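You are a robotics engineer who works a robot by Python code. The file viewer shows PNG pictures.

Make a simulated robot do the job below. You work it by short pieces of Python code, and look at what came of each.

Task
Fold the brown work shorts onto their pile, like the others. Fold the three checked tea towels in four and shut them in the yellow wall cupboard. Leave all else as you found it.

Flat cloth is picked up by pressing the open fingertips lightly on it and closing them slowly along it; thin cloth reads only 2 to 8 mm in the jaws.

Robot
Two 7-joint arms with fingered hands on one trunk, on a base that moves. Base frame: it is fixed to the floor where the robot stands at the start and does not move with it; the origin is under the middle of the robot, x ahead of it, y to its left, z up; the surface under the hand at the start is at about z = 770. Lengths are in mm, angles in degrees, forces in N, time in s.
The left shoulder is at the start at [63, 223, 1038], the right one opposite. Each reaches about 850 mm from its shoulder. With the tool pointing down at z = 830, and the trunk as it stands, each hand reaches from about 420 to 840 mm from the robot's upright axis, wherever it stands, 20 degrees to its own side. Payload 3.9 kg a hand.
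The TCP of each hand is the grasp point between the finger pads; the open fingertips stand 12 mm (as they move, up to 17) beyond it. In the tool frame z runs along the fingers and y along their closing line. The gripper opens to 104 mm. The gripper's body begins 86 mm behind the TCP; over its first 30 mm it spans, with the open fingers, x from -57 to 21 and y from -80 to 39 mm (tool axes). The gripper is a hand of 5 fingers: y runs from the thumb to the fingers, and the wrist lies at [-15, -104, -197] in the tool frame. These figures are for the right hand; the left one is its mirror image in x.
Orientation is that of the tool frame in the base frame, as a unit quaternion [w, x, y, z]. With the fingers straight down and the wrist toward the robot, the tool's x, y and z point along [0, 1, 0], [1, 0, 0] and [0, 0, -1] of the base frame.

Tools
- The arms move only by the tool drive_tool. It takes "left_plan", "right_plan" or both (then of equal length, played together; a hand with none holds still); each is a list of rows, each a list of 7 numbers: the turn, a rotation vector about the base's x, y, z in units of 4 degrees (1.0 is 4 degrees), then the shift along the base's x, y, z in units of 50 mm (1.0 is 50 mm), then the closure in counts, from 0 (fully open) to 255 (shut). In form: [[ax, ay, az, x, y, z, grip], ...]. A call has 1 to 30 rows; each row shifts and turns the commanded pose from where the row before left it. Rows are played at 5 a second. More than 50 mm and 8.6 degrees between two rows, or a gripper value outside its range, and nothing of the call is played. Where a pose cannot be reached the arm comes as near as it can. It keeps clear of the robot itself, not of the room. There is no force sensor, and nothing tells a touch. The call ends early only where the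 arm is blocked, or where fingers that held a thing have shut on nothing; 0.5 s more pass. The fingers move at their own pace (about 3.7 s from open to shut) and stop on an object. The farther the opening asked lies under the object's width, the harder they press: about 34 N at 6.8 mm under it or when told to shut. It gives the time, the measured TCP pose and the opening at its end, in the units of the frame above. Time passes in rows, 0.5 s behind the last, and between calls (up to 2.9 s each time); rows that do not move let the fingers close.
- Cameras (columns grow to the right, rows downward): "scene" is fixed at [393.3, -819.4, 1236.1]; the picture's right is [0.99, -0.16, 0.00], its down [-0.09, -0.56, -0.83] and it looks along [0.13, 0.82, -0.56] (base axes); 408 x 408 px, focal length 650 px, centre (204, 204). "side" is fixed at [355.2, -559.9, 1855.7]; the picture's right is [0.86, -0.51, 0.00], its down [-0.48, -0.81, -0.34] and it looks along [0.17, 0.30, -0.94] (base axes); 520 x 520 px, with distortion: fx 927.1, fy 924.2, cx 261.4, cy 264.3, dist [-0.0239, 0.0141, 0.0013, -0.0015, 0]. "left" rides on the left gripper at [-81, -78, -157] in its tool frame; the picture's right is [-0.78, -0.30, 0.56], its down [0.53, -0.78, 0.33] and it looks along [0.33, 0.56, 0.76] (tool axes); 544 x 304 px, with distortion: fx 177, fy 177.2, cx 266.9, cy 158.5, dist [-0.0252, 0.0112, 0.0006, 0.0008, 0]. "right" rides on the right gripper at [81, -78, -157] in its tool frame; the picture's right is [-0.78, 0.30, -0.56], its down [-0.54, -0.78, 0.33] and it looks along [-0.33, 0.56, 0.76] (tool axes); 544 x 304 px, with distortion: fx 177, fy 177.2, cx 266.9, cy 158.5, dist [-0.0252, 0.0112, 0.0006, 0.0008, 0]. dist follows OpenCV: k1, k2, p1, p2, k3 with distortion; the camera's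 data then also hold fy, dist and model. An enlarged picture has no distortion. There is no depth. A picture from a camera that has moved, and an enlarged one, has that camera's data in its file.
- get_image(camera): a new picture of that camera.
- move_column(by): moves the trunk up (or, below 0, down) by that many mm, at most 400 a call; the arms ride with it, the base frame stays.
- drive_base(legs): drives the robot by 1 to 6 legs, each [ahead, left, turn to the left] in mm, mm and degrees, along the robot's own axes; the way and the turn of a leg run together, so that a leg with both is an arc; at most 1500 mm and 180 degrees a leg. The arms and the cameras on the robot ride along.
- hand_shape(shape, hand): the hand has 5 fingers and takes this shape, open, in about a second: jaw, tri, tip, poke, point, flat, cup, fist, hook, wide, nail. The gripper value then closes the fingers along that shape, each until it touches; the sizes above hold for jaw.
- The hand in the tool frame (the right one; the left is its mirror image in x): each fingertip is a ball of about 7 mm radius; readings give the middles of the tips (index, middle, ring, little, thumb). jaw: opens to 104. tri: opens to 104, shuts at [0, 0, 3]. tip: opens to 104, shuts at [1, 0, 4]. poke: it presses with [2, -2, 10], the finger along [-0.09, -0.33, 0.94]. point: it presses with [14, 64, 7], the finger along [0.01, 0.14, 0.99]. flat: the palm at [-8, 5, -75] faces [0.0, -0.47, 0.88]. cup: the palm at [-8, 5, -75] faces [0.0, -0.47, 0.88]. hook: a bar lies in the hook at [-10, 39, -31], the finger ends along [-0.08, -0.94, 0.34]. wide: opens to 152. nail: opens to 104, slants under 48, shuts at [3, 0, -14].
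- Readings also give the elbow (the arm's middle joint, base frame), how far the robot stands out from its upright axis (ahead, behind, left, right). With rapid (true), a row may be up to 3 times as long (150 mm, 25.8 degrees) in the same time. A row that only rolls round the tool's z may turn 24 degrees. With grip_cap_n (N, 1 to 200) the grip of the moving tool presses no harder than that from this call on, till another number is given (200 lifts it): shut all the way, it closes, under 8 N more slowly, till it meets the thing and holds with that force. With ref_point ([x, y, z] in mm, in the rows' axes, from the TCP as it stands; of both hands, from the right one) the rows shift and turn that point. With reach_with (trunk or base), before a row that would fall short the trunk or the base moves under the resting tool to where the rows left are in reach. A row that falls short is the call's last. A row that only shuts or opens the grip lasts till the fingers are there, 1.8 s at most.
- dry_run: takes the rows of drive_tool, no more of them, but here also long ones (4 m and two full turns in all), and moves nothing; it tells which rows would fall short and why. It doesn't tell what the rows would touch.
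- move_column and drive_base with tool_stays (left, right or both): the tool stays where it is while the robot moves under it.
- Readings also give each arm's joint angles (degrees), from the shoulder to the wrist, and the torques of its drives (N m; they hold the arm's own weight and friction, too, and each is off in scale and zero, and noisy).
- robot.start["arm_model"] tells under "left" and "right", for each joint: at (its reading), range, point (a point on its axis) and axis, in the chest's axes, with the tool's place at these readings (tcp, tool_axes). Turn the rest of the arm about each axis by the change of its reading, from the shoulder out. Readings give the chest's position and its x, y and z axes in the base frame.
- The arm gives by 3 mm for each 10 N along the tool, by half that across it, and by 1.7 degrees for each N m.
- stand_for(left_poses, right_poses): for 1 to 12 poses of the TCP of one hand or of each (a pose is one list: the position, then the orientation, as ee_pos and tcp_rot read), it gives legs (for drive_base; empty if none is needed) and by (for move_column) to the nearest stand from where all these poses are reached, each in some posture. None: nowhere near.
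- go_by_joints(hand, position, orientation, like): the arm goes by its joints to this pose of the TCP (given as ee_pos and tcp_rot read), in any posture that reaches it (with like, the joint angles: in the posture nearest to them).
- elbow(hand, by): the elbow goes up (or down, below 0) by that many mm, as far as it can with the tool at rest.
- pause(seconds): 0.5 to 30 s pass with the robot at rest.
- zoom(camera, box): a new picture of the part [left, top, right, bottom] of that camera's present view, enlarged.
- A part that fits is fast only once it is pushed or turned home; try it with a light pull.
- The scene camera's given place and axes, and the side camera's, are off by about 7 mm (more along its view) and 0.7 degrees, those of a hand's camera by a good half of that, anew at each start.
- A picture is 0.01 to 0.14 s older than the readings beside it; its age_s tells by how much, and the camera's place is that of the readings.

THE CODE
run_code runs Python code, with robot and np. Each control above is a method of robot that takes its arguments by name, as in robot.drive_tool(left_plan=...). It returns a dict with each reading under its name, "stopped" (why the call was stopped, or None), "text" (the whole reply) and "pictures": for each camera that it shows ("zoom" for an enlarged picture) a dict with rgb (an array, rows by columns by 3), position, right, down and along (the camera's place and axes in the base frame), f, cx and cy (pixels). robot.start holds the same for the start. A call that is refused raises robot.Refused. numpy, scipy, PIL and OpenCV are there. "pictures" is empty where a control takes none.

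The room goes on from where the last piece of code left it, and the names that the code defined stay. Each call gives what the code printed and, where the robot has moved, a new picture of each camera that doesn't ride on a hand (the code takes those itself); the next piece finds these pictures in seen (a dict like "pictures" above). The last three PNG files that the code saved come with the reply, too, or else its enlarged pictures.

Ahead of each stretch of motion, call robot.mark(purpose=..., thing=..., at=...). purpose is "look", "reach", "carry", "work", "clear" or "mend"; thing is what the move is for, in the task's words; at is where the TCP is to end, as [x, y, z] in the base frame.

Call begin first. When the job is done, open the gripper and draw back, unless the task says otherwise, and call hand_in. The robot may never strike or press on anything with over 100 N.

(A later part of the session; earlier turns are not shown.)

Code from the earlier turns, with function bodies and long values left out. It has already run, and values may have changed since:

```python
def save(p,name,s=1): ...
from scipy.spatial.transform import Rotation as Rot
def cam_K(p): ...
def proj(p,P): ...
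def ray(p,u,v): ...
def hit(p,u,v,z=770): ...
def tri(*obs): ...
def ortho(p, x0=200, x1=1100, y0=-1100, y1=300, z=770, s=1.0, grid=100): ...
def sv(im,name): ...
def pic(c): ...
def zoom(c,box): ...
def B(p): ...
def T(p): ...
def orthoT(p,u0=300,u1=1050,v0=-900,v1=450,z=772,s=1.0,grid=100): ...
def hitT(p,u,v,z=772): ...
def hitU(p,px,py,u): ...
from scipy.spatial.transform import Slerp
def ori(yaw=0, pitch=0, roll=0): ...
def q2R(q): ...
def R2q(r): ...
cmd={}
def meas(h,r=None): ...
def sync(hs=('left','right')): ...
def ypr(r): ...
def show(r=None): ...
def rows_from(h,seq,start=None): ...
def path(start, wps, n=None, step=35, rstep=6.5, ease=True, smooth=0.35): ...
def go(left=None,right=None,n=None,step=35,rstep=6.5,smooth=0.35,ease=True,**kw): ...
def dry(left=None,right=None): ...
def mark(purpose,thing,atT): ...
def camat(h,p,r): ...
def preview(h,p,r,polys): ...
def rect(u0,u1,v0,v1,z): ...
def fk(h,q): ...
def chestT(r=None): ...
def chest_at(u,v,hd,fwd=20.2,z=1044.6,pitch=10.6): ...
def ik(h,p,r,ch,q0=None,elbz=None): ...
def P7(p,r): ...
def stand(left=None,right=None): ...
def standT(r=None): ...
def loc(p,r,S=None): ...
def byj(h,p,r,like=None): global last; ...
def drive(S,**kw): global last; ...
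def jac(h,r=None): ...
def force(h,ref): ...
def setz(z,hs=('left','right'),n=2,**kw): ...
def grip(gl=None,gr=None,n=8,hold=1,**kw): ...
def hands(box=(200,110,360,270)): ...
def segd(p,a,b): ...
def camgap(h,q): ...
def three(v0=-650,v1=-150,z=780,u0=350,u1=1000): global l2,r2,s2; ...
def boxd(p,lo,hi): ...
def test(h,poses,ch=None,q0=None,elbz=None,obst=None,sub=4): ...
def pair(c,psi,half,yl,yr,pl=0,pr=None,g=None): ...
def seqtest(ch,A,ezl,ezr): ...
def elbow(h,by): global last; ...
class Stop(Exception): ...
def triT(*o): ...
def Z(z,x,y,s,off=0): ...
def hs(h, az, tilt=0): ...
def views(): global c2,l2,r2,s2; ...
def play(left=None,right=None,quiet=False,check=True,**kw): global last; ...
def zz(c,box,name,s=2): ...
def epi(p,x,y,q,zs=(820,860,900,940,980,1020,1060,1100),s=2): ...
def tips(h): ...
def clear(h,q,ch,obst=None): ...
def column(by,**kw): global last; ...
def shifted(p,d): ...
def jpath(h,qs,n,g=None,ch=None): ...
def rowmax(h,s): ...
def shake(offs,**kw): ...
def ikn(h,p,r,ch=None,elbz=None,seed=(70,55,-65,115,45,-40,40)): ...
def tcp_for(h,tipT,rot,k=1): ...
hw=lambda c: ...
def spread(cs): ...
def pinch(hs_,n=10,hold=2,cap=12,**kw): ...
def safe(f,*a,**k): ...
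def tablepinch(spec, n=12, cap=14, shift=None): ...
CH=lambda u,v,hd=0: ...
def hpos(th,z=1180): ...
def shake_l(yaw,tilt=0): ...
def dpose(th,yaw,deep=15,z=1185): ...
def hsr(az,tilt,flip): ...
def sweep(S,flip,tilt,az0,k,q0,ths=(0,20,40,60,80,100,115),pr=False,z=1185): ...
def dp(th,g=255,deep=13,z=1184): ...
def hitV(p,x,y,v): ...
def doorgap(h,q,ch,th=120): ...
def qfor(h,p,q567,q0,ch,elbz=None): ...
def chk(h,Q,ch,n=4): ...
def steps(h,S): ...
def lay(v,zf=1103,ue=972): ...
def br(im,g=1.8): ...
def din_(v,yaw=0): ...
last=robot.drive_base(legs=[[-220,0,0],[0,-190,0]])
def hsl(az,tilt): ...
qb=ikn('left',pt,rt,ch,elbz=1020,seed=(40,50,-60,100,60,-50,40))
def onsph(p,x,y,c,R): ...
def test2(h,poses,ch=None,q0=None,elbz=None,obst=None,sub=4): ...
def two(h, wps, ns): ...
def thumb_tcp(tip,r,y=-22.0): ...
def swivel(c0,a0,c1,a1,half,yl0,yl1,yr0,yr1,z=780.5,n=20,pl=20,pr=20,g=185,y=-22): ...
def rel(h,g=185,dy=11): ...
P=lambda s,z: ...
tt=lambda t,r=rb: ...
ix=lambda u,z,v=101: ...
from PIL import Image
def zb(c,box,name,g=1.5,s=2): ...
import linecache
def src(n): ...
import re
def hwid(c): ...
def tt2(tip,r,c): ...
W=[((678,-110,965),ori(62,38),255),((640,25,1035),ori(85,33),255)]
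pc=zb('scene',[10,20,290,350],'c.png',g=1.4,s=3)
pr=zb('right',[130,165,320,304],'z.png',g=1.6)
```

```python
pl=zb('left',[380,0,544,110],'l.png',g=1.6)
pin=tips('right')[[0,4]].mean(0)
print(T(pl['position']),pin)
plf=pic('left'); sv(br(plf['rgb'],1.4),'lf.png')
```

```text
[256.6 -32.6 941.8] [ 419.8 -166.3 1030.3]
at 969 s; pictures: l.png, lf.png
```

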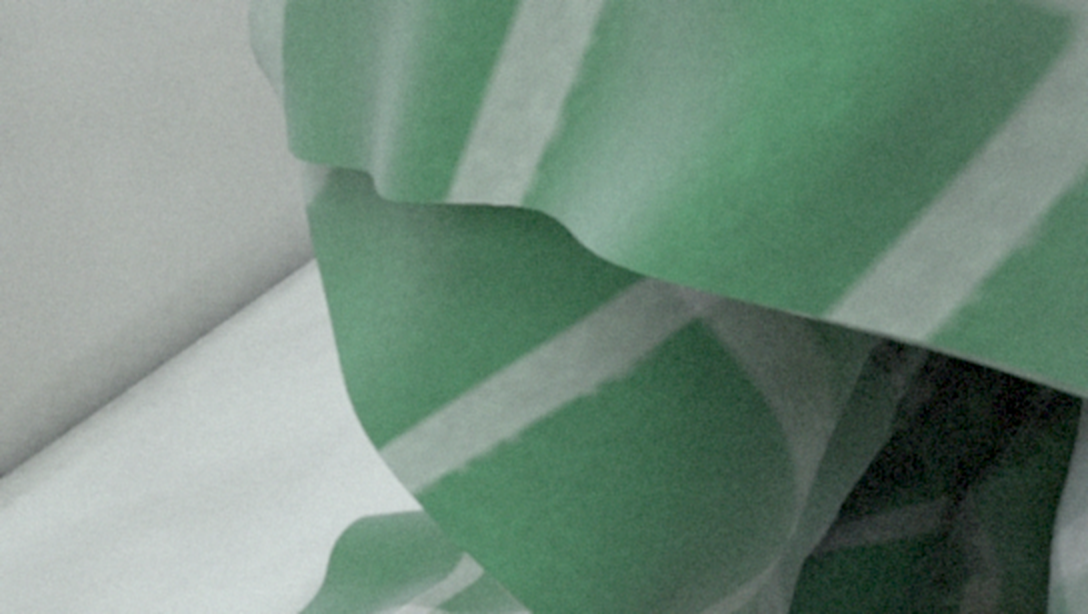

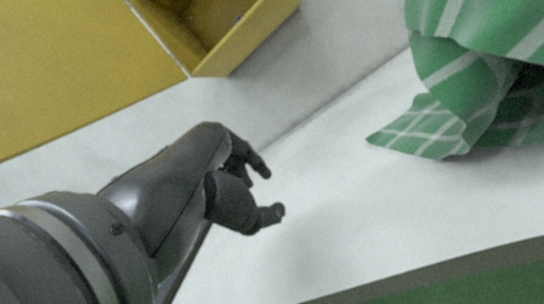

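```python
def prj(p,X):
    d=np.array(B(np.array(X,float)))-np.array(p['position']); z=d@np.array(p['along'])
    return p['cx']+p['f']*(d@np.array(p['right']))/z, p['cy']+p['f']*(d@np.array(p['down']))/z
for k,X in {'B':(487,-178,972),'B49':(462,-155,937),'x1_49':(444,-148,963),'pin':pin,'C':(571,-68,777)}.items(): print(k,np.round(np.array(prj(pl,X))*2))
o=T(pl['position'])
def ray(p,x,y):
    o=T(p['position']); d=np.array(p['along'])+np.array(p['right'])*(x-p['cx'])/p['f']+np.array(p['down'])*(y-p['cy'])/p['f']
    d=T(np.array(p['position'])+d)-o; return o,d/np.linalg.norm(d)
for nm,(x,y) in {'c':(295,155),'s1':(487,203),'s2':(880,330),'low':(400,470)}.items():
    o,d=ray(pl,x/2,y/2); print(nm,[ (t,np.round(o+d*t),round(np.linalg.norm(o+d*t-pin))) for t in (130,160,190,220)])
```

```text
B [ 277. -355.]
B49 [314. -85.]
x1_49 [ 265. -307.]
pin [  327. -1583.]
C [ 20. 799.]
c [(130, array([370., -93., 924.]), 138), (160, array([ 397., -107.,  920.]), 128), (190, array([ 423., -121.,  916.]), 123), (220, array([ 449., -135.,  912.]), 126)]
s1 [(130, array([ 364., -100.,  912.]), 147), (160, array([ 388., -115.,  905.]), 139), (190, array([ 413., -131.,  898.]), 137), (220, array([ 438., -147.,  891.]), 142)]
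s2 [(130, array([ 349., -109.,  891.]), 167), (160, array([ 370., -126.,  879.]), 164), (190, array([ 391., -144.,  867.]), 167), (220, array([ 413., -161.,  855.]), 175)]
low [(130, array([365., -88., 895.]), 166), (160, array([ 389., -100.,  884.]), 163), (190, array([ 414., -113.,  873.]), 166), (220, array([ 439., -126.,  862.]), 174)]
at 969 s; pictures: none, as the robot has not moved
```

```python
ch=chestT()
W=[((425,-150,1150),ori(86,32),255),((400,-135,1275),ori(88,30),255)]
q=test2('right',W)
S=path(cmd['right'],W,12); print(robot.dry_run(right_plan=rows_from('right',S))['text'])
ptL=(365,70,935); rtL=hsl(-88,24)
qbL,e,pts=ik('left',ptL,rtL,ch,qb,elbz=1020); print(qbL.round(),e)
chk('left',[np.array(last['left_joint angles']),qbL],ch,8)
test2('left',[((390,-50,900),hsl(-100,20),150)],q0=qbL)
```

```text
r [ 425. -150. 1150.] e 0.0 q [ 80.  34. -57.  83. -57.  62. 135.] elb [ 209. -517. 1142.] cam 100 cup/table [251 210] door 384
   r [ 400. -135. 1275.] e 0.0 q [ 96.  29. -56.  77. -55.  70. 145.] elb [ 225. -491. 1220.] cam 100 cup/table [256 275] door 382
every row is in reach
right fingertips at the last pose, as now bent (base frame): [[345.0, -237.0, 1273.0], [346.0, -273.0, 1324.0], [359.0, -283.0, 1330.0], [370.0, -290.0, 1334.0], [349.0, -245.0, 1268.0]]
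[ 11.  60. -23. 109. 105. -27.  24.] 0.0013207666618474058
[398.  58. 828.] [ 24.  46. -53. 117. -12. -56.  73.] elb [ 35. 327. 971.] 258 (373, 84) 107
[379.  60. 804.] [ 22.  48. -49. 115.   5. -52.  66.] elb [ 26. 335. 976.] 261 (383, 68) 107
[361.  57. 796.] [ 20.  50. -45. 114.  21. -48.  59.] elb [ 17. 343. 982.] 239 (391, 60) 107
[347.  52. 802.] [ 18.  52. -41. 113.  38. -44.  52.] elb [  9. 351. 988.] 217 (393, 62) 107
[340.  47. 822.] [ 16.  54. -36. 112.  55. -39.  45.] elb [  1. 359. 995.] 196 (390, 72) 107
[341.  47. 853.] [ 14.  56. -32. 111.  72. -35.  38.] elb [  -7.  366. 1003.] 176 (380, 89) 107
[350.  54. 892.] [ 13.  58. -28. 110.  88. -31.  31.] elb [ -14.  373. 1011.] 157 (366, 110) 107
[365.  70. 935.] [ 11.  60. -23. 109. 105. -27.  24.] elb [ -20.  379. 1019.] 140 (349, 136) 107
   l [390. -50. 900.] e 0.0 q [ 25.  39. -35.  95. 102. -36.  17.] elb [ 52. 297. 952.] cam 107 cup/table [334  93] door 145
at 969 s; pictures: scene, side
```

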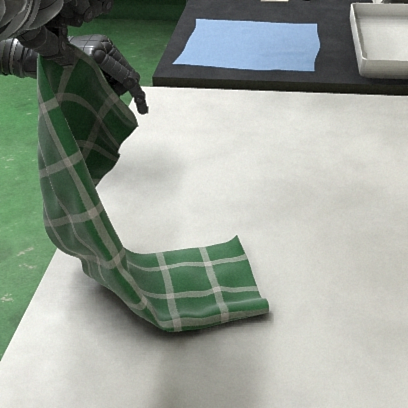

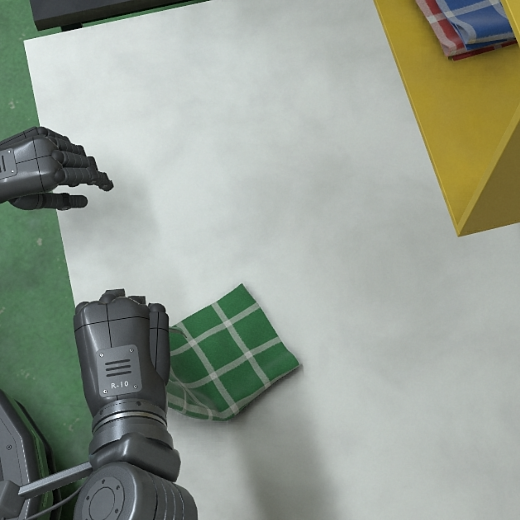

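```python
q0=np.array(last['left_joint angles']); n=18
def jrows(h,q0,q1,p0,p1,n,g0,g1,ch,r0=None,r1=None):
    out=[]
    f=lambda q: Rot.from_matrix(ch[1]@fk(h,q)[1])
    c0=(r0*f(q0).inv()) if r0 is not None else Rot.identity(); c1=(r1*f(q1).inv()) if r1 is not None else Rot.identity()
    sl=Slerp([0,1],Rot.concatenate([c0,c1]))
    for i in range(1,n+1):
        t=i/n; t=min(1,t-0.35*np.sin(2*np.pi*t)/(2*np.pi))
        out.append((np.array(p0,float)*(1-t)+np.array(p1,float)*t, sl(t)*f(q0*(1-t)+q1*t), g0+(g1-g0)*t))
    return out
SL=jrows('left',q0,qbL,cmd['left'][0],ptL,n,185,150,ch,cmd['left'][1],rtL)
SR=path(cmd['right'],W,n)
print(steps('left',SL),steps('right',SR))
test2('left',SL[2::3])
print(robot.dry_run(left_plan=rows_from('left',SL),right_plan=rows_from('right',SR))['text'])
print([np.round(x[0]+x[1].apply([-81,-78,-157])) for x in SL[2::3]])
```

```text
(np.float64(6.2), np.float64(6.6)) (np.float64(0.4), np.float64(18.1))
   l [408.  50. 873.] e 0.0 q [ 32.  48. -57. 121.  -6. -63.  73.] elb [ 62. 332. 992.] cam 107 cup/table [358 115] door 236
   l [400.  54. 885.] e 0.0 q [ 40.  53. -55. 120.  22. -60.  66.] elb [  73.  352. 1027.] cam 107 cup/table [339 134] door 208
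   l [389.  59. 900.] e 0.0 q [ 43.  59. -52. 115.  52. -49.  56.] elb [  64.  373. 1056.] cam 107 cup/table [327 150] door 156
   l [379.  64. 915.] e 0.0 q [ 38.  64. -49. 110.  79. -36.  44.] elb [  39.  388. 1068.] cam 107 cup/table [328 152] door 117
   l [371.  67. 927.] e 0.0 q [ 29.  66. -43. 108. 100. -26.  30.] elb [  13.  395. 1064.] cam 107 cup/table [335 143] door 116
   l [365.  70. 935.] e 0.0 q [ 17.  65. -34. 109. 114. -20.  18.] elb [ -10.  393. 1048.] cam 107 cup/table [349 136] door 124
every row is in reach
left fingertips at the last pose, as now bent (base frame): [[390.0, -42.0, 933.0], [379.0, 12.0, 946.0], [378.0, 27.0, 935.0], [380.0, 38.0, 927.0], [347.0, -30.0, 934.0]]
right fingertips at the last pose, as now bent (base frame): [[345.0, -237.0, 1273.0], [346.0, -273.0, 1324.0], [360.0, -283.0, 1330.0], [370.0, -290.0, 1334.0], [349.0, -245.0, 1268.0]]
[array([266., -20., 983.]), array([ 284.,    8., 1032.]), array([ 303.,   59., 1073.]), array([ 307.,  116., 1087.]), array([ 297.,  156., 1082.]), array([ 283.,  178., 1073.])]
at 969 s; pictures: scene, side
```

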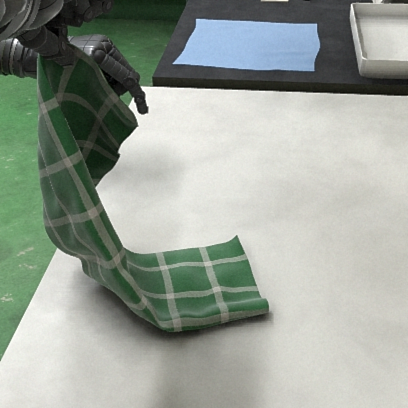

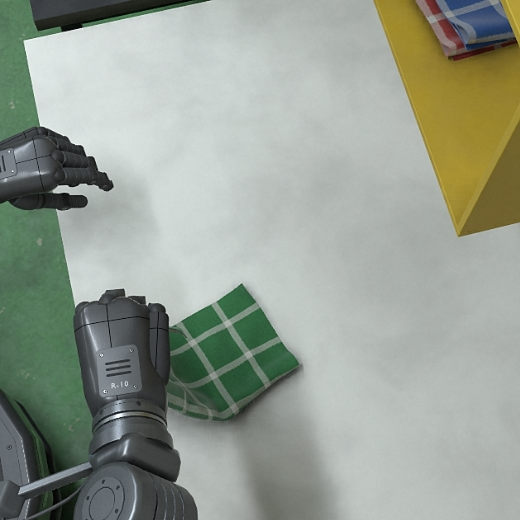

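```python
mark('mend','green tea towel: let it hang, left hand to its lower corner',(400,-135,1275))
safe(play,left=SL,right=SR)
pc=zb('scene',[0,0,240,300],'c.png',g=1.4,s=3)
plf=pic('left'); a=Image.fromarray(np.asarray(br(plf['rgb'],1.4)).astype(np.uint8)); a.resize((1088,608),Image.LANCZOS).save('lf.png')
prf=pic('right'); a=Image.fromarray(np.asarray(br(prf['rgb'],1.4)).astype(np.uint8)); a.resize((1088,608),Image.LANCZOS).save('rf.png')
```

```text
t 973.5 stopped: None
  left [364.9  70.6 935.1] ypr [  1.6   0.4 -66. ] w 42.0 err [-0.1  0.6  0.1] elb [  -9.6  393.8 1055. ] q [ 17.9  66.1 -35.6 109.  117.  -19.3  16.2]
  right [ 400.2 -134.  1274.9] ypr [88.3 29.9 -0.2] w 0.0 err [ 0.2  1.  -0.1] elb [ 224.8 -494.  1222. ] q [ 96.1  29.4 -56.9  77.1 -54.6  69.8 145. ]
  base [ -85.5 -122.4] 0.1 chest [-105.1 -122.6 1188.6] trunk [-303.0, 89.0]
at 975 s; pictures: scene, side, c.png, lf.png, rf.png
```

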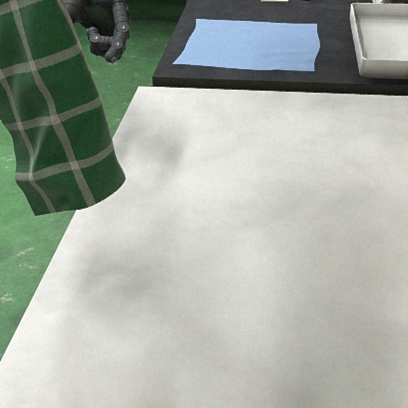

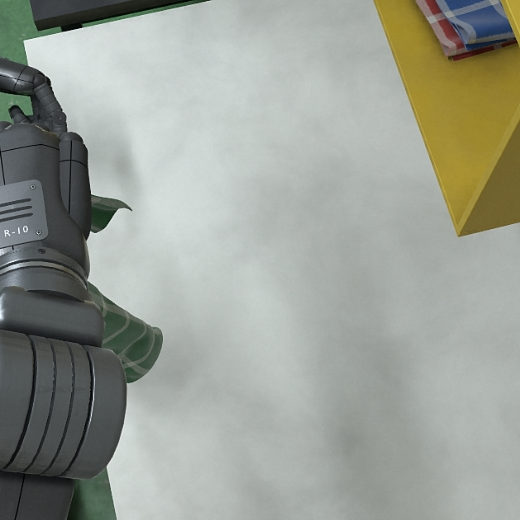

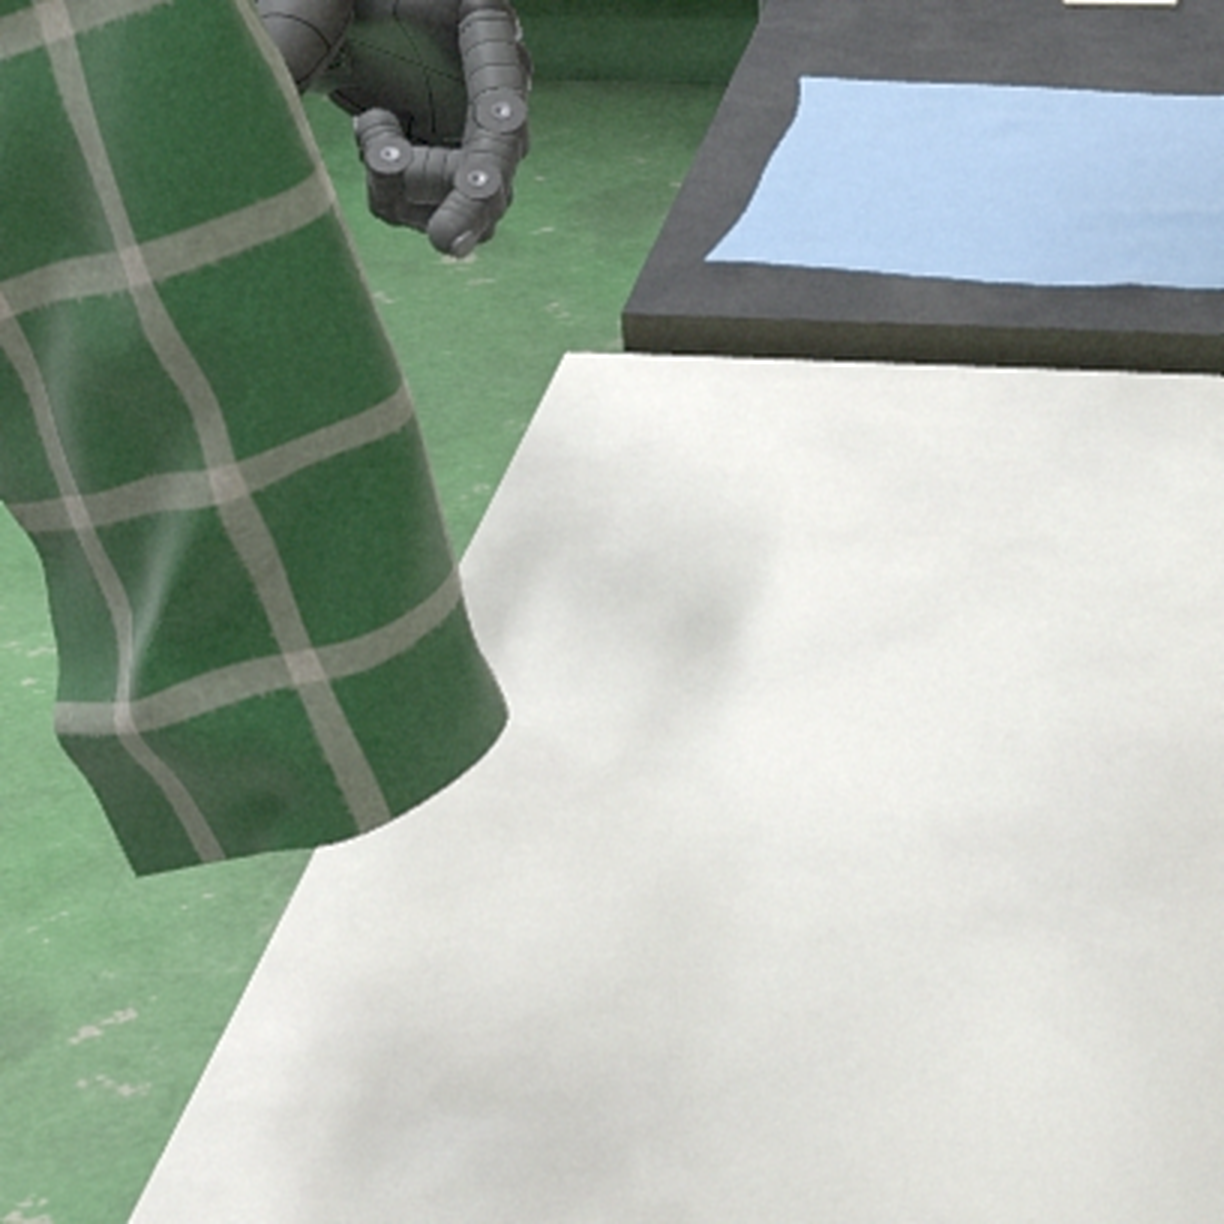

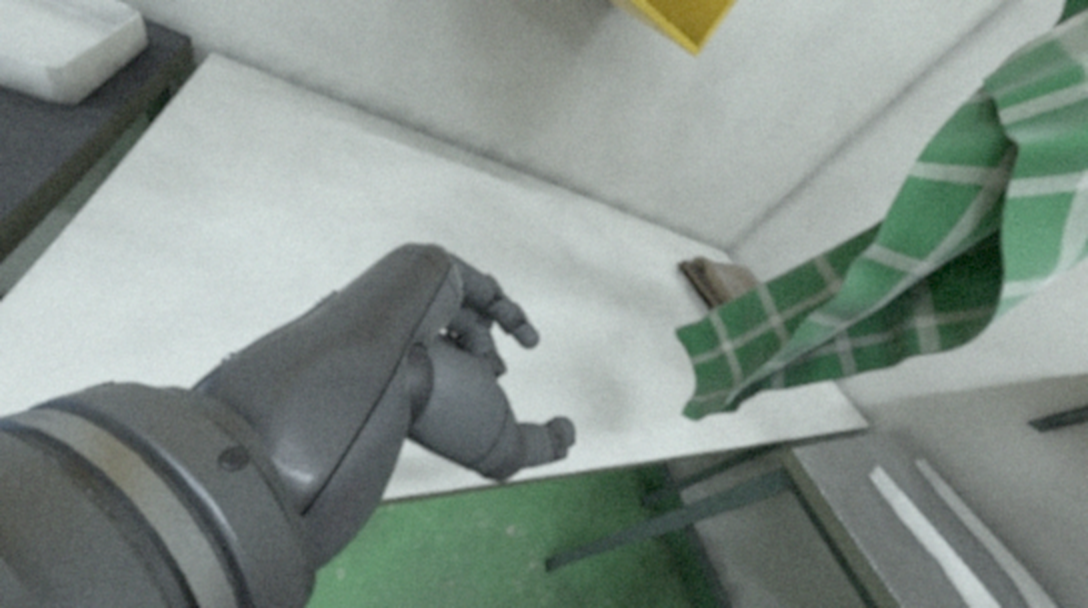

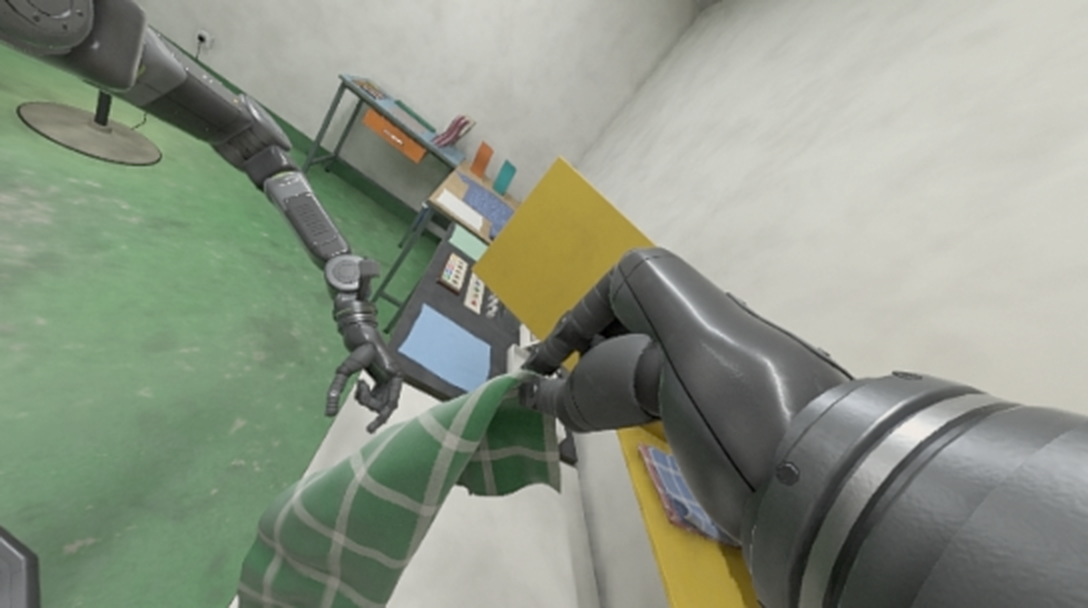

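```python
pl=zb('left',[325,120,475,230],'l.png',g=1.5)
pc=zb('scene',[0,70,160,230],'c.png',g=1.5,s=3)
pl2=zb('left',[380,0,544,200],'l2.png',g=1.5)
pin=tips('right')[[0,4]].mean(0); print(pin)
```

```text
[ 399.9 -134.9 1269.8]
at 978 s; pictures: l.png, c.png, l2.png
```

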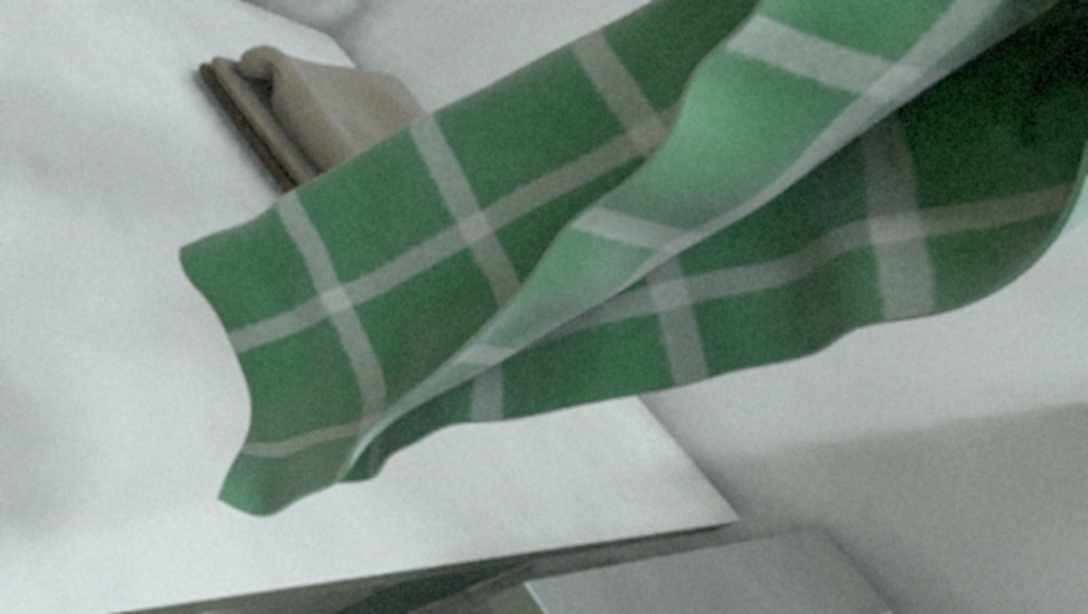

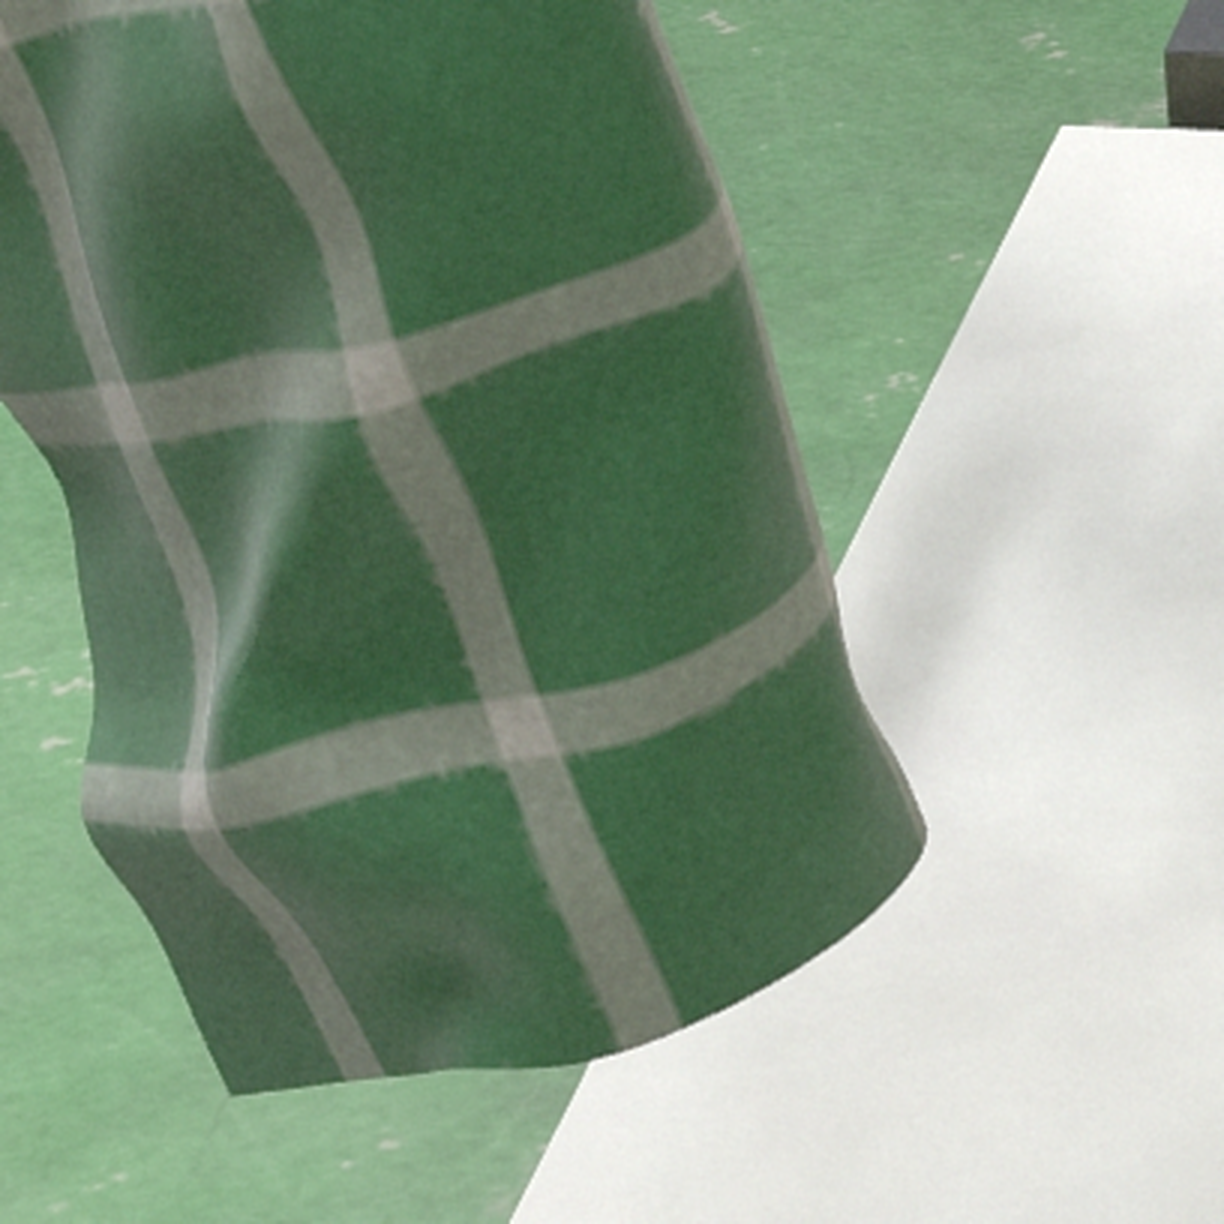

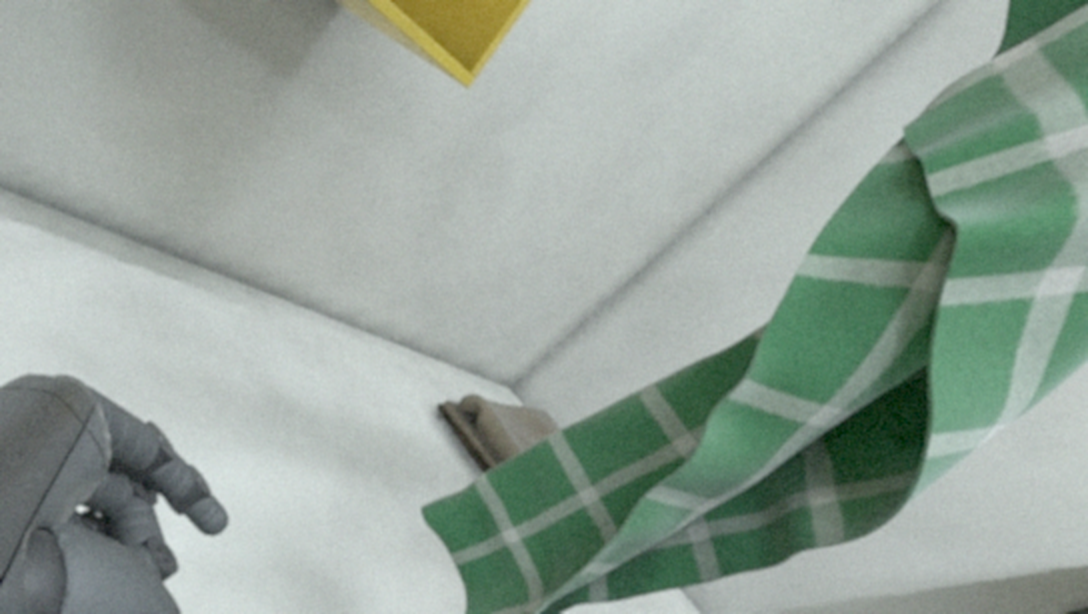

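```python
for z in (870,880,890,900): print('D',z,hitT(pl,220/2,497/2,z),'fold',hitT(pl,181/2,252/2,z))
print('fold',triT((pl,181/2,252/2),(pc,925/3,835/3)),'fold45',triT((pl,286/2,197/2),(pc,828/3,580/3)),'fold94',triT((pl,422/2,120/2),(pc,730/3,225/3)))
print('right edge 94',triT((pl,487/2,421/2),(pc,25/3,420/3)))
print('C?',triT((pl,375/2,478/2),(pc,85/3,810/3)))
# fit the grid points
gp={'f45':((286,197),(45,131)),'f94':((422,120),(94,131)),'a45':((335,299),(45,78)),'a94':((473,228),(94,78)),'a143':((648,135),(143,78)),'a0':((235,343),(0,78)),'b45':((373,421),(45,29)),'b0':((245,452),(0,29)),'D':((220,497),(0,0))}
R_={k:ray(pl,v[0][0]/2,v[0][1]/2) for k,v in gp.items()}
K=list(gp); pairs=[('f45','f94'),('a45','a94'),('a94','a143'),('a0','a45'),('b0','b45'),('a45','b45'),('a0','b0'),('b0','D'),('f45','a45'),('f94','a94')]
from scipy.optimize import least_squares
def res(t):
    X={k:R_[k][0]+R_[k][1]*t[i] for i,k in enumerate(K)}
    e=[np.linalg.norm(X[a_]-X[b_])-0.97*np.hypot(*(np.array(gp[a_][1])-gp[b_][1])) for a_,b_ in pairs]
    f45=triT((pl,286/2,197/2),(pc,828/3,580/3))[0]
    e+=list((X['f45']-f45)*0.3)
    return e
s=least_squares(res,[420,405,400,385,370,410,365,375,350]); print(s.cost)
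for i,k in enumerate(K): print(k,np.round(R_[k][0]+R_[k][1]*s.x[i]),round(s.x[i]))
```

```text
D 870 [392.2 -35.8 870. ] fold [524.4 -70.3 870. ]
D 880 [383.8 -21.8 880. ] fold [509.6 -54.6 880. ]
D 890 [375.5  -7.8 890. ] fold [494.8 -38.9 890. ]
D 900 [367.2   6.3 900. ] fold [479.9 -23.1 900. ]
fold (array([483.7, -22.9, 899.6]), [3.0, 3.0]) fold45 (array([480.7, -33.8, 941.7]), [2.2, 2.2]) fold94 (array([477.2, -42.2, 991.4]), [2.4, 2.4])
right edge 94 (array([381.2, -53.7, 953.7]), [1.3, 1.3])
C? (array([390.1, -67.2, 907.2]), [1.9, 1.9])
380.34455584554706
f45 [409. -81. 974.] 304
f94 [ 394.  -63. 1017.] 272
a45 [367. -52. 980.] 262
a94 [ 355.  -29. 1019.] 226
a143 [ 341.    2. 1053.] 187
a0 [380. -71. 943.] 297
b45 [332. -21. 986.] 223
b0 [345. -39. 948.] 258
D [333. -14. 952.] 232
at 978 s; pictures: none, as the robot has not moved
```

```python
ks=[k for k in linecache.cache if k.startswith('code') and k[4:].isdigit()]; ks.sort(key=lambda s:int(s[4:]))
rayT=ray
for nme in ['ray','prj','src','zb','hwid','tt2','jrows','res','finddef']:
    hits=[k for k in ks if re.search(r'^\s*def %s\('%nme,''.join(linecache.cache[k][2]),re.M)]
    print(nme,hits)
for k in ks:
    if int(k[4:])<361:
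        m=re.search(r'^def ray\(.*?(?=^\S)',''.join(linecache.cache[k][2])+'\n#',re.S|re.M)
        if m: rsrc=m.group(0)
print(rsrc); exec(rsrc,globals())
for z in (870,880,890,900): print('D',z,hitT(pl,220/2,497/2,z),'fold',hitT(pl,181/2,252/2,z))
print('fold',triT((pl,181/2,252/2),(pc,925/3,835/3)),'fold45',triT((pl,286/2,197/2),(pc,828/3,580/3)),'fold94',triT((pl,422/2,120/2),(pc,730/3,225/3)))
print('right edge 94',triT((pl,487/2,421/2),(pc,25/3,420/3)))
print('C?',triT((pl,375/2,478/2),(pc,85/3,810/3)))
s_=least_squares(res,[420,405,400,385,370,410,365,375,350]); print(s_.cost)
for i,k in enumerate(K): print(k,np.round(R_[k][0]+R_[k][1]*s_.x[i]),round(s_.x[i]))
```

```text
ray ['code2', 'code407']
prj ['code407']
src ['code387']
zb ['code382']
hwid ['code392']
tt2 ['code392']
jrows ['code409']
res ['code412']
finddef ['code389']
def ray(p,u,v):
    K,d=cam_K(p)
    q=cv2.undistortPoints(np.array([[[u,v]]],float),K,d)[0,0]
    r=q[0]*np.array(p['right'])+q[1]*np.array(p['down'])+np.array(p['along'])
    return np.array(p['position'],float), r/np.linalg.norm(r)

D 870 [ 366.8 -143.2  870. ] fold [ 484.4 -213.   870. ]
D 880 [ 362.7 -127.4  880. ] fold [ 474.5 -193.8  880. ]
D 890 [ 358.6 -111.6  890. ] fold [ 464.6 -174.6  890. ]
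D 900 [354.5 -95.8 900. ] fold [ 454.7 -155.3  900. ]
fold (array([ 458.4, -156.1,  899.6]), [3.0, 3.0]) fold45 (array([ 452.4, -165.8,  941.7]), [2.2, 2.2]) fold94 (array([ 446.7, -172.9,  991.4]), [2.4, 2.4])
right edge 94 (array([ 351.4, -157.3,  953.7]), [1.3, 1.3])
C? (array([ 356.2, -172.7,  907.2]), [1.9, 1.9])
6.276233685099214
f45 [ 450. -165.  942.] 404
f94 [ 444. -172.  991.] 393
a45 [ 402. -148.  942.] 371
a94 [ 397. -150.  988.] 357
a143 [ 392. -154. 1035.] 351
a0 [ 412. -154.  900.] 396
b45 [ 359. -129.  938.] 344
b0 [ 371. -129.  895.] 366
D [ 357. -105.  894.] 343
at 978 s; pictures: none, as the robot has not moved
```

```python
PD=np.array([362,-117,907.])
for az,tl in ((-70,20),(-80,20),(-70,30),(-85,28)):
    rD=hsl(az,tl); preD=PD-rD.apply([0,0,58])
    print(az,tl); test2('left',[(preD,rD,150),(PD,rD,150)])
    print(robot.dry_run(left_plan=rows_from('left',path(cmd['left'],[(preD,rD,150),(PD,rD,150)],12)))['text'].split('\n')[0])
```

```text
-70 20
   l [343. -66. 927.] e 0.0 q [ -3.  19. -18. 126.  23. -40.  73.] elb [-74. 204. 875.] cam 107 cup/table [374 132] door 177
   l [ 362. -117.  907.] e 0.0 q [ -0.  10. -23. 119.  16. -39.  71.] elb [-59. 153. 863.] cam 107 cup/table [403 107] door 312
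every row is in reach
-80 20
   l [353. -63. 927.] e 0.0 q [  7.  34. -26. 120.  40. -32.  71.] elb [-23. 279. 913.] cam 107 cup/table [368 125] door 167
   l [ 362. -117.  907.] e 0.0 q [  8.  24. -29. 115.  32. -34.  71.] elb [-13. 224. 887.] cam 107 cup/table [388 103] door 272
every row is in reach
-70 30
   l [345. -70. 936.] e 0.0 q [  4.  22. -23. 130.  16. -55.  79.] elb [-33. 218. 882.] cam 107 cup/table [372 140] door 174
   l [ 362. -117.  907.] e 0.0 q [  6.  14. -28. 122.   8. -52.  79.] elb [-24. 173. 869.] cam 107 cup/table [395 123] door 308
every row is in reach
-85 28
   l [358. -66. 934.] e 0.0 q [ 17.  40. -33. 120.  43. -38.  73.] elb [ 20. 305. 943.] cam 107 cup/table [363 138] door 159
   l [ 362. -117.  907.] e 0.0 q [ 17.  30. -36. 115.  34. -39.  74.] elb [ 28. 256. 912.] cam 107 cup/table [371 115] door 251
every row is in reach
at 978 s; pictures: scene, side
```

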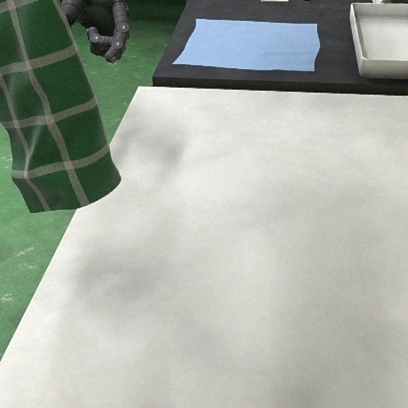

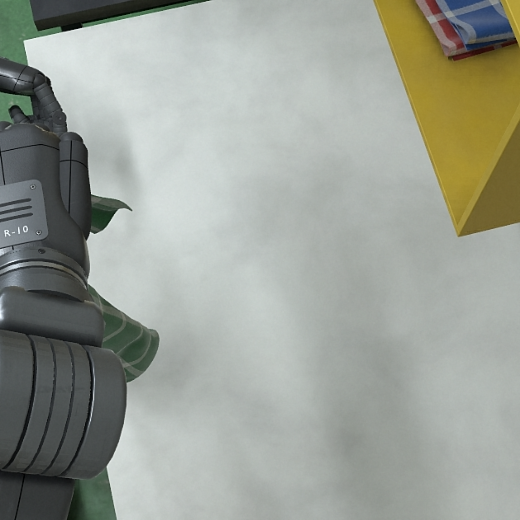

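```python
rD=hsl(-80,22); preD=PD-rD.apply([0,0,58])
mark('reach','green tea towel: lower corner',PD)
go(left=[(preD,rD,150)],n=8)
pl3=zb('left',[240,130,400,260],'l.png',g=1.5)
pc=zb('scene',[0,70,160,230],'c.png',g=1.5,s=2)
print(tips('left')[[0,4]])
```

```text
t 981.1 stopped: None
  left [352.4 -62.8 928.4] ypr [  9.7   0.2 -68.1] w 42.0 err [-0.2  1.2 -0.3] elb [ -3.6 308.1 941. ] q [ 12.   41.4 -33.1 121.2  32.7 -29.4  84.9]
  right [ 399.9 -135.8 1274.8] ypr [88.3 30.  -0.2] w 0.0 err [-0.1 -0.8 -0.2] elb [ 224.8 -494.  1221. ] q [ 96.2  29.5 -56.9  77.1 -54.5  69.9 145.1]
  base [ -85.5 -122.4] 0.1 chest [-105.  -123.4 1187.8] trunk [-303.0, 89.0]
[[381.3 -61.8 927.3]
 [324.4 -70.2 927.6]]
at 982 s; pictures: scene, side, l.png, c.png
```

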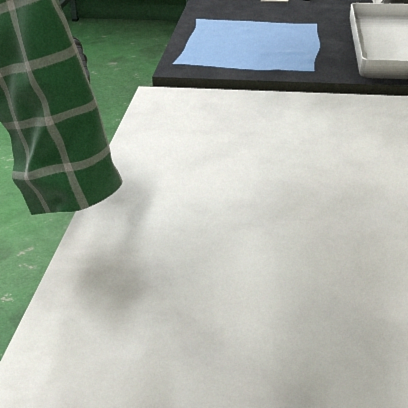

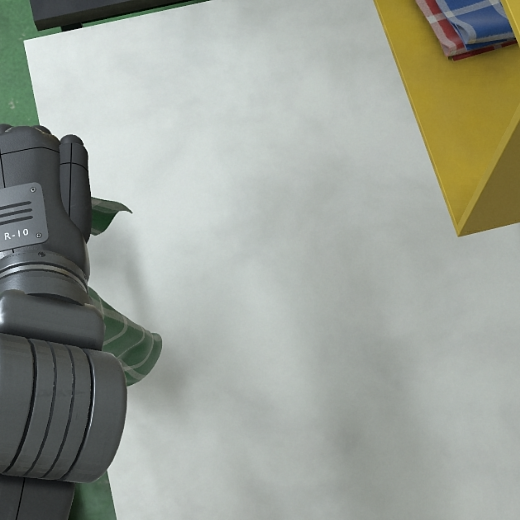

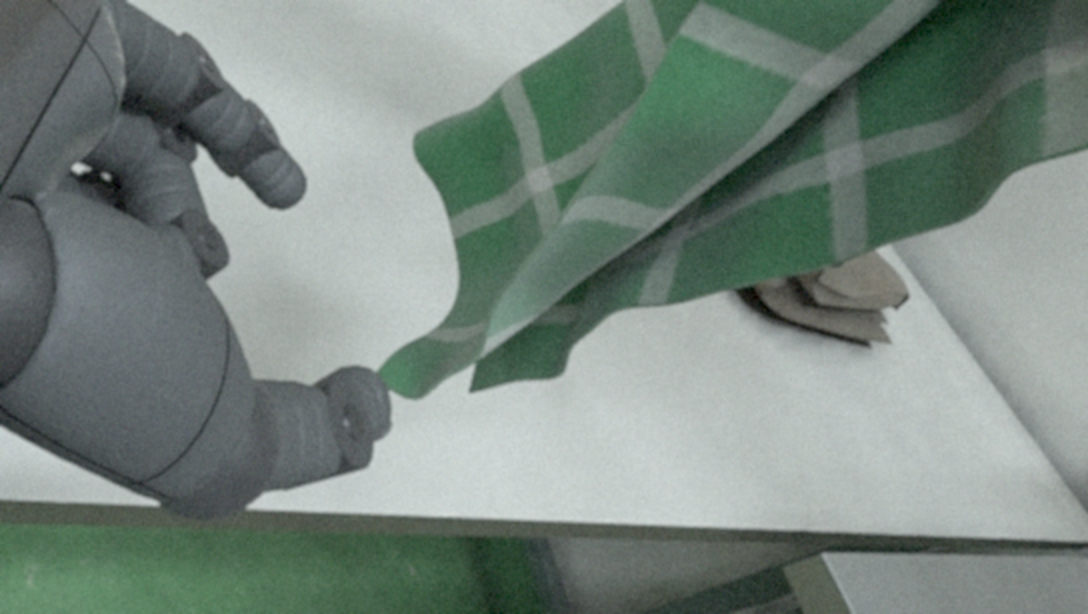

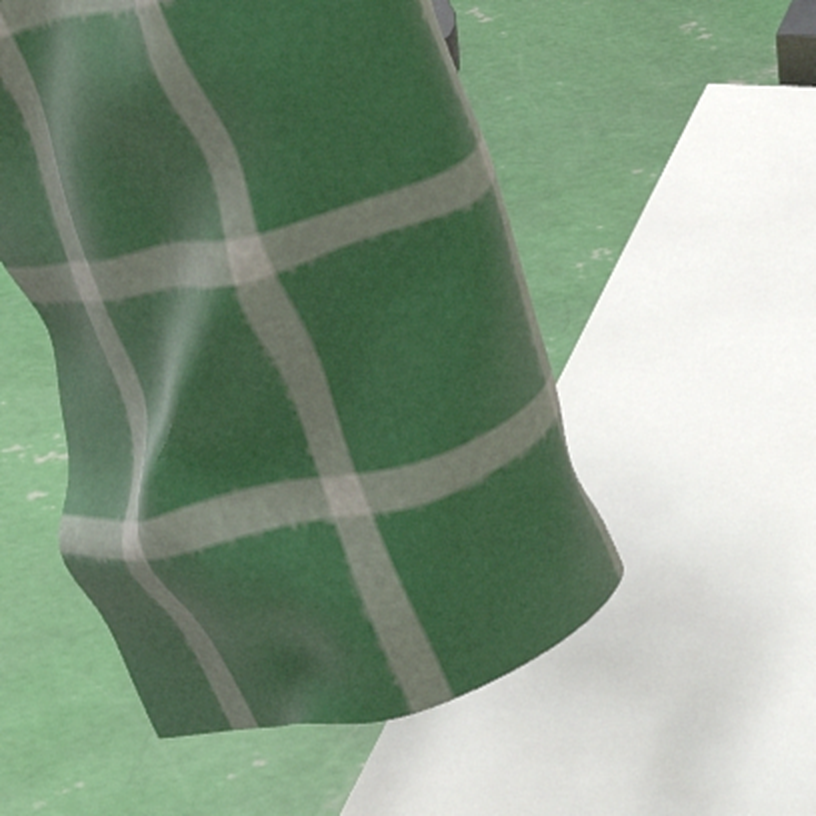

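```python
for k,(a_,b_) in {'D':((220,497),(376,374)),'D20':((265,515),(415,398)),'b0':((245,452),(432,338)),'a0':((235,343),(452,228)),'a45':((335,299),(539,179)),'fold':((181,252),(414,142)),'e45':((340,480),(484,352)),'e94':((458,355),(568,212))}.items():
    print(k,triT((pl,a_[0]/2,a_[1]/2),(pl3,b_[0]/2,b_[1]/2)))
print('C',triT((pc,160/2,738/2),(pl3,471/2,391/2)))
for z in (880,890,900): print(z,hitT(pl3,376/2,374/2,z),hitT(pl3,432/2,338/2,z))
```

```text
D (array([ 360.1, -119.4,  884.6]), [0.7, 0.7])
D20 (array([ 350. , -125.5,  891.9]), [0.9, 0.9])
b0 (array([ 375.5, -146.2,  885.1]), [0.8, 0.8])
a0 (array([ 414.1, -159.2,  896.8]), [0.5, 0.5])
a45 (array([ 406.9, -160.8,  936.3]), [0.4, 0.4])
fold (array([ 452.4, -152.8,  899.5]), [2.1, 2.1])
e45 (array([ 349.4, -127.2,  919.9]), [0.2, 0.2])
e94 (array([ 357.1, -110.5,  973.4]), [1.9, 1.9])
C (array([ 370.9, -176.9,  865. ]), [2.2, 2.2])
880 [ 361.9 -122.8  880. ] [ 378.  -150.7  880. ]
890 [ 356.1 -114.   890. ] [ 371.3 -140.4  890. ]
900 [ 350.3 -105.3  900. ] [ 364.6 -130.1  900. ]
at 982 s; pictures: none, as the robot has not moved
```

```python
rD=hsl(-72,25); PD=np.array([359,-129,898.])
W=[(PD-rD.apply([0,0,28]),rD,150),(PD,rD,150)]
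test2('left',W)
go(left=W,n=7,smooth=0.2)
pl4=zb('left',[235,140,345,240],'l.png',g=1.5)
pc=zb('scene',[0,100,140,240],'c.png',g=1.5,s=2)
print(tips('left')[[0,4]])
```

```text
l [ 351. -105.  910.] e 0.0 q [  6.  24. -32. 123.  11. -42.  88.] elb [-24. 227. 886.] cam 107 cup/table [392 120] door 275
   l [ 359. -129.  898.] e 0.0 q [  7.  20. -34. 119.   7. -42.  88.] elb [-18. 203. 878.] cam 107 cup/table [402 106] door 330
t 983.6 stopped: None
  left [ 358.7 -129.3  898.1] ypr [ 18.2  -0.1 -64.9] w 42.0 err [-0.3 -0.3  0.1] elb [-21. 199. 878.] q [  6.9  19.7 -33.1 119.    7.8 -41.7  87.1]
  right [ 400.  -136.5 1274.8] ypr [88.3 30.  -0.2] w 0.0 err [-0.  -1.5 -0.2] elb [ 224.8 -494.  1221. ] q [ 96.2  29.5 -56.9  77.1 -54.5  69.9 145.1]
  base [ -85.5 -122.4] 0.1 chest [-105.  -124.  1187.8] trunk [-303.0, 89.0]
[[ 387.1 -124.1  896.7]
 [ 332.  -140.6  897.2]]
at 984 s; pictures: scene, side, l.png, c.png
```

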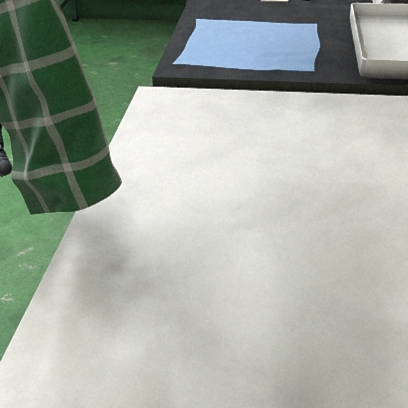

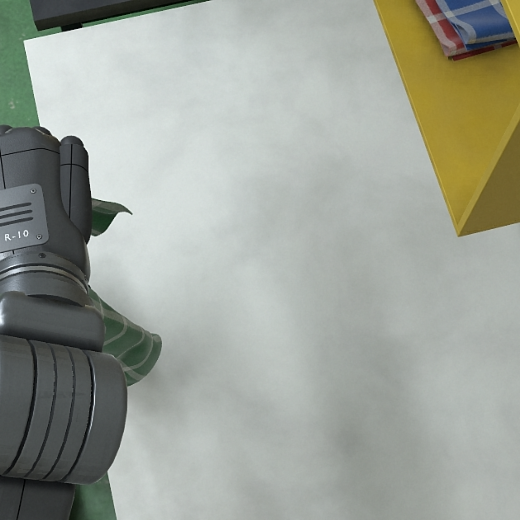

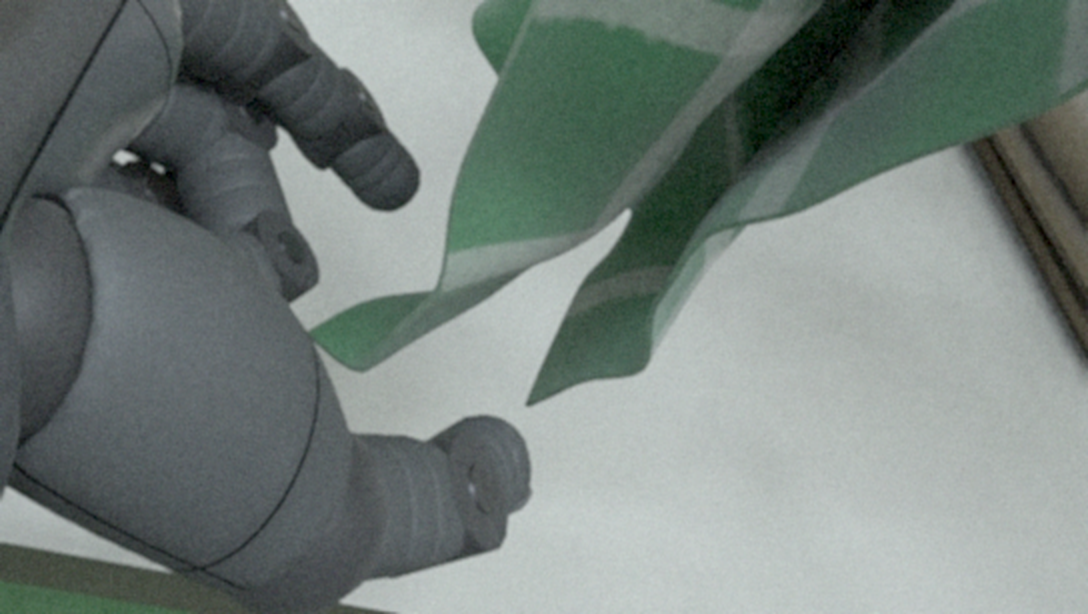

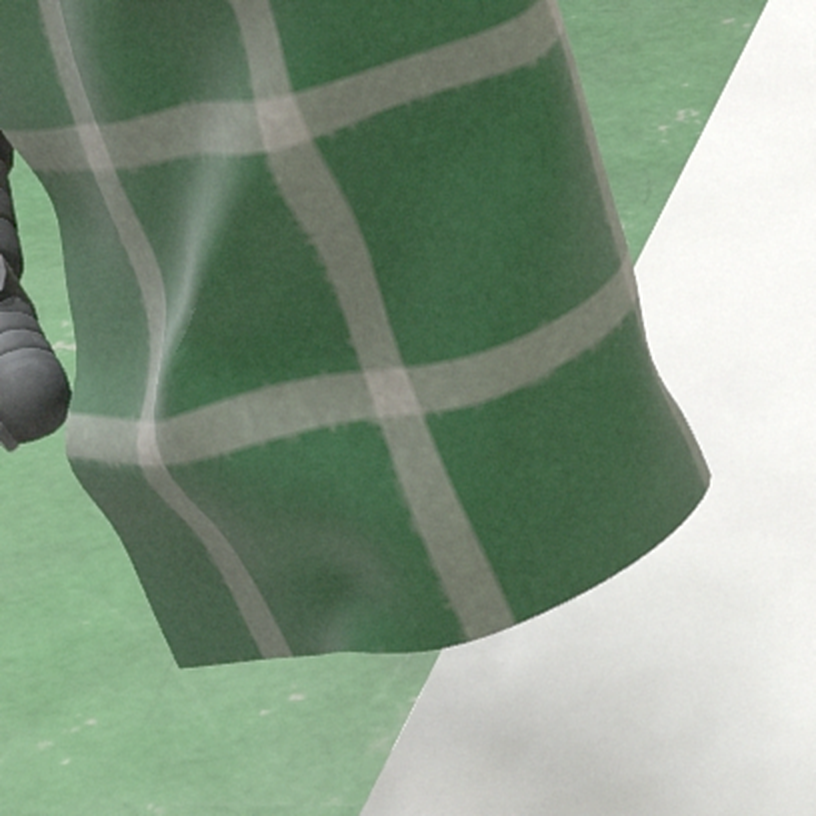

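```python
for k,(a_,b_) in {'D':((376,374),(308,334)),'D20':((415,398),(360,370)),'e45':((484,352),(438,288)),'C':((471,391),(528,404))}.items():
    print(k,triT((pl3,a_[0]/2,a_[1]/2),(pl4,b_[0]/2,b_[1]/2)))
print('C',triT((pc,179/2,667/2),(pl4,528/2,404/2)))
print('thumb',triT((pc,28/2,400/2),(pl4,492/2,465/2)),tips('left')[4])
print([np.round(np.array(prj(pl4,X))*2) for X in (tips('left')[0],tips('left')[4],tips('left')[[0,4]].mean(0))])
```

```text
D (array([ 356. , -114.1,  889.8]), [0.3, 0.3])
D20 (array([ 346.8, -120.8,  896.3]), [0.1, 0.1])
e45 (array([ 344.5, -119.1,  926.5]), [0.7, 0.7])
C (array([ 367.1, -173.8,  868.8]), [0.3, 0.3])
C (array([ 371.2, -176.4,  865. ]), [1.2, 1.2])
thumb (array([ 337.2, -144.7,  896.2]), [1.9, 1.9]) [ 332.  -140.6  897.2]
[array([377., 189.]), array([471., 476.]), array([420., 320.])]
at 984 s; pictures: none, as the robot has not moved
```

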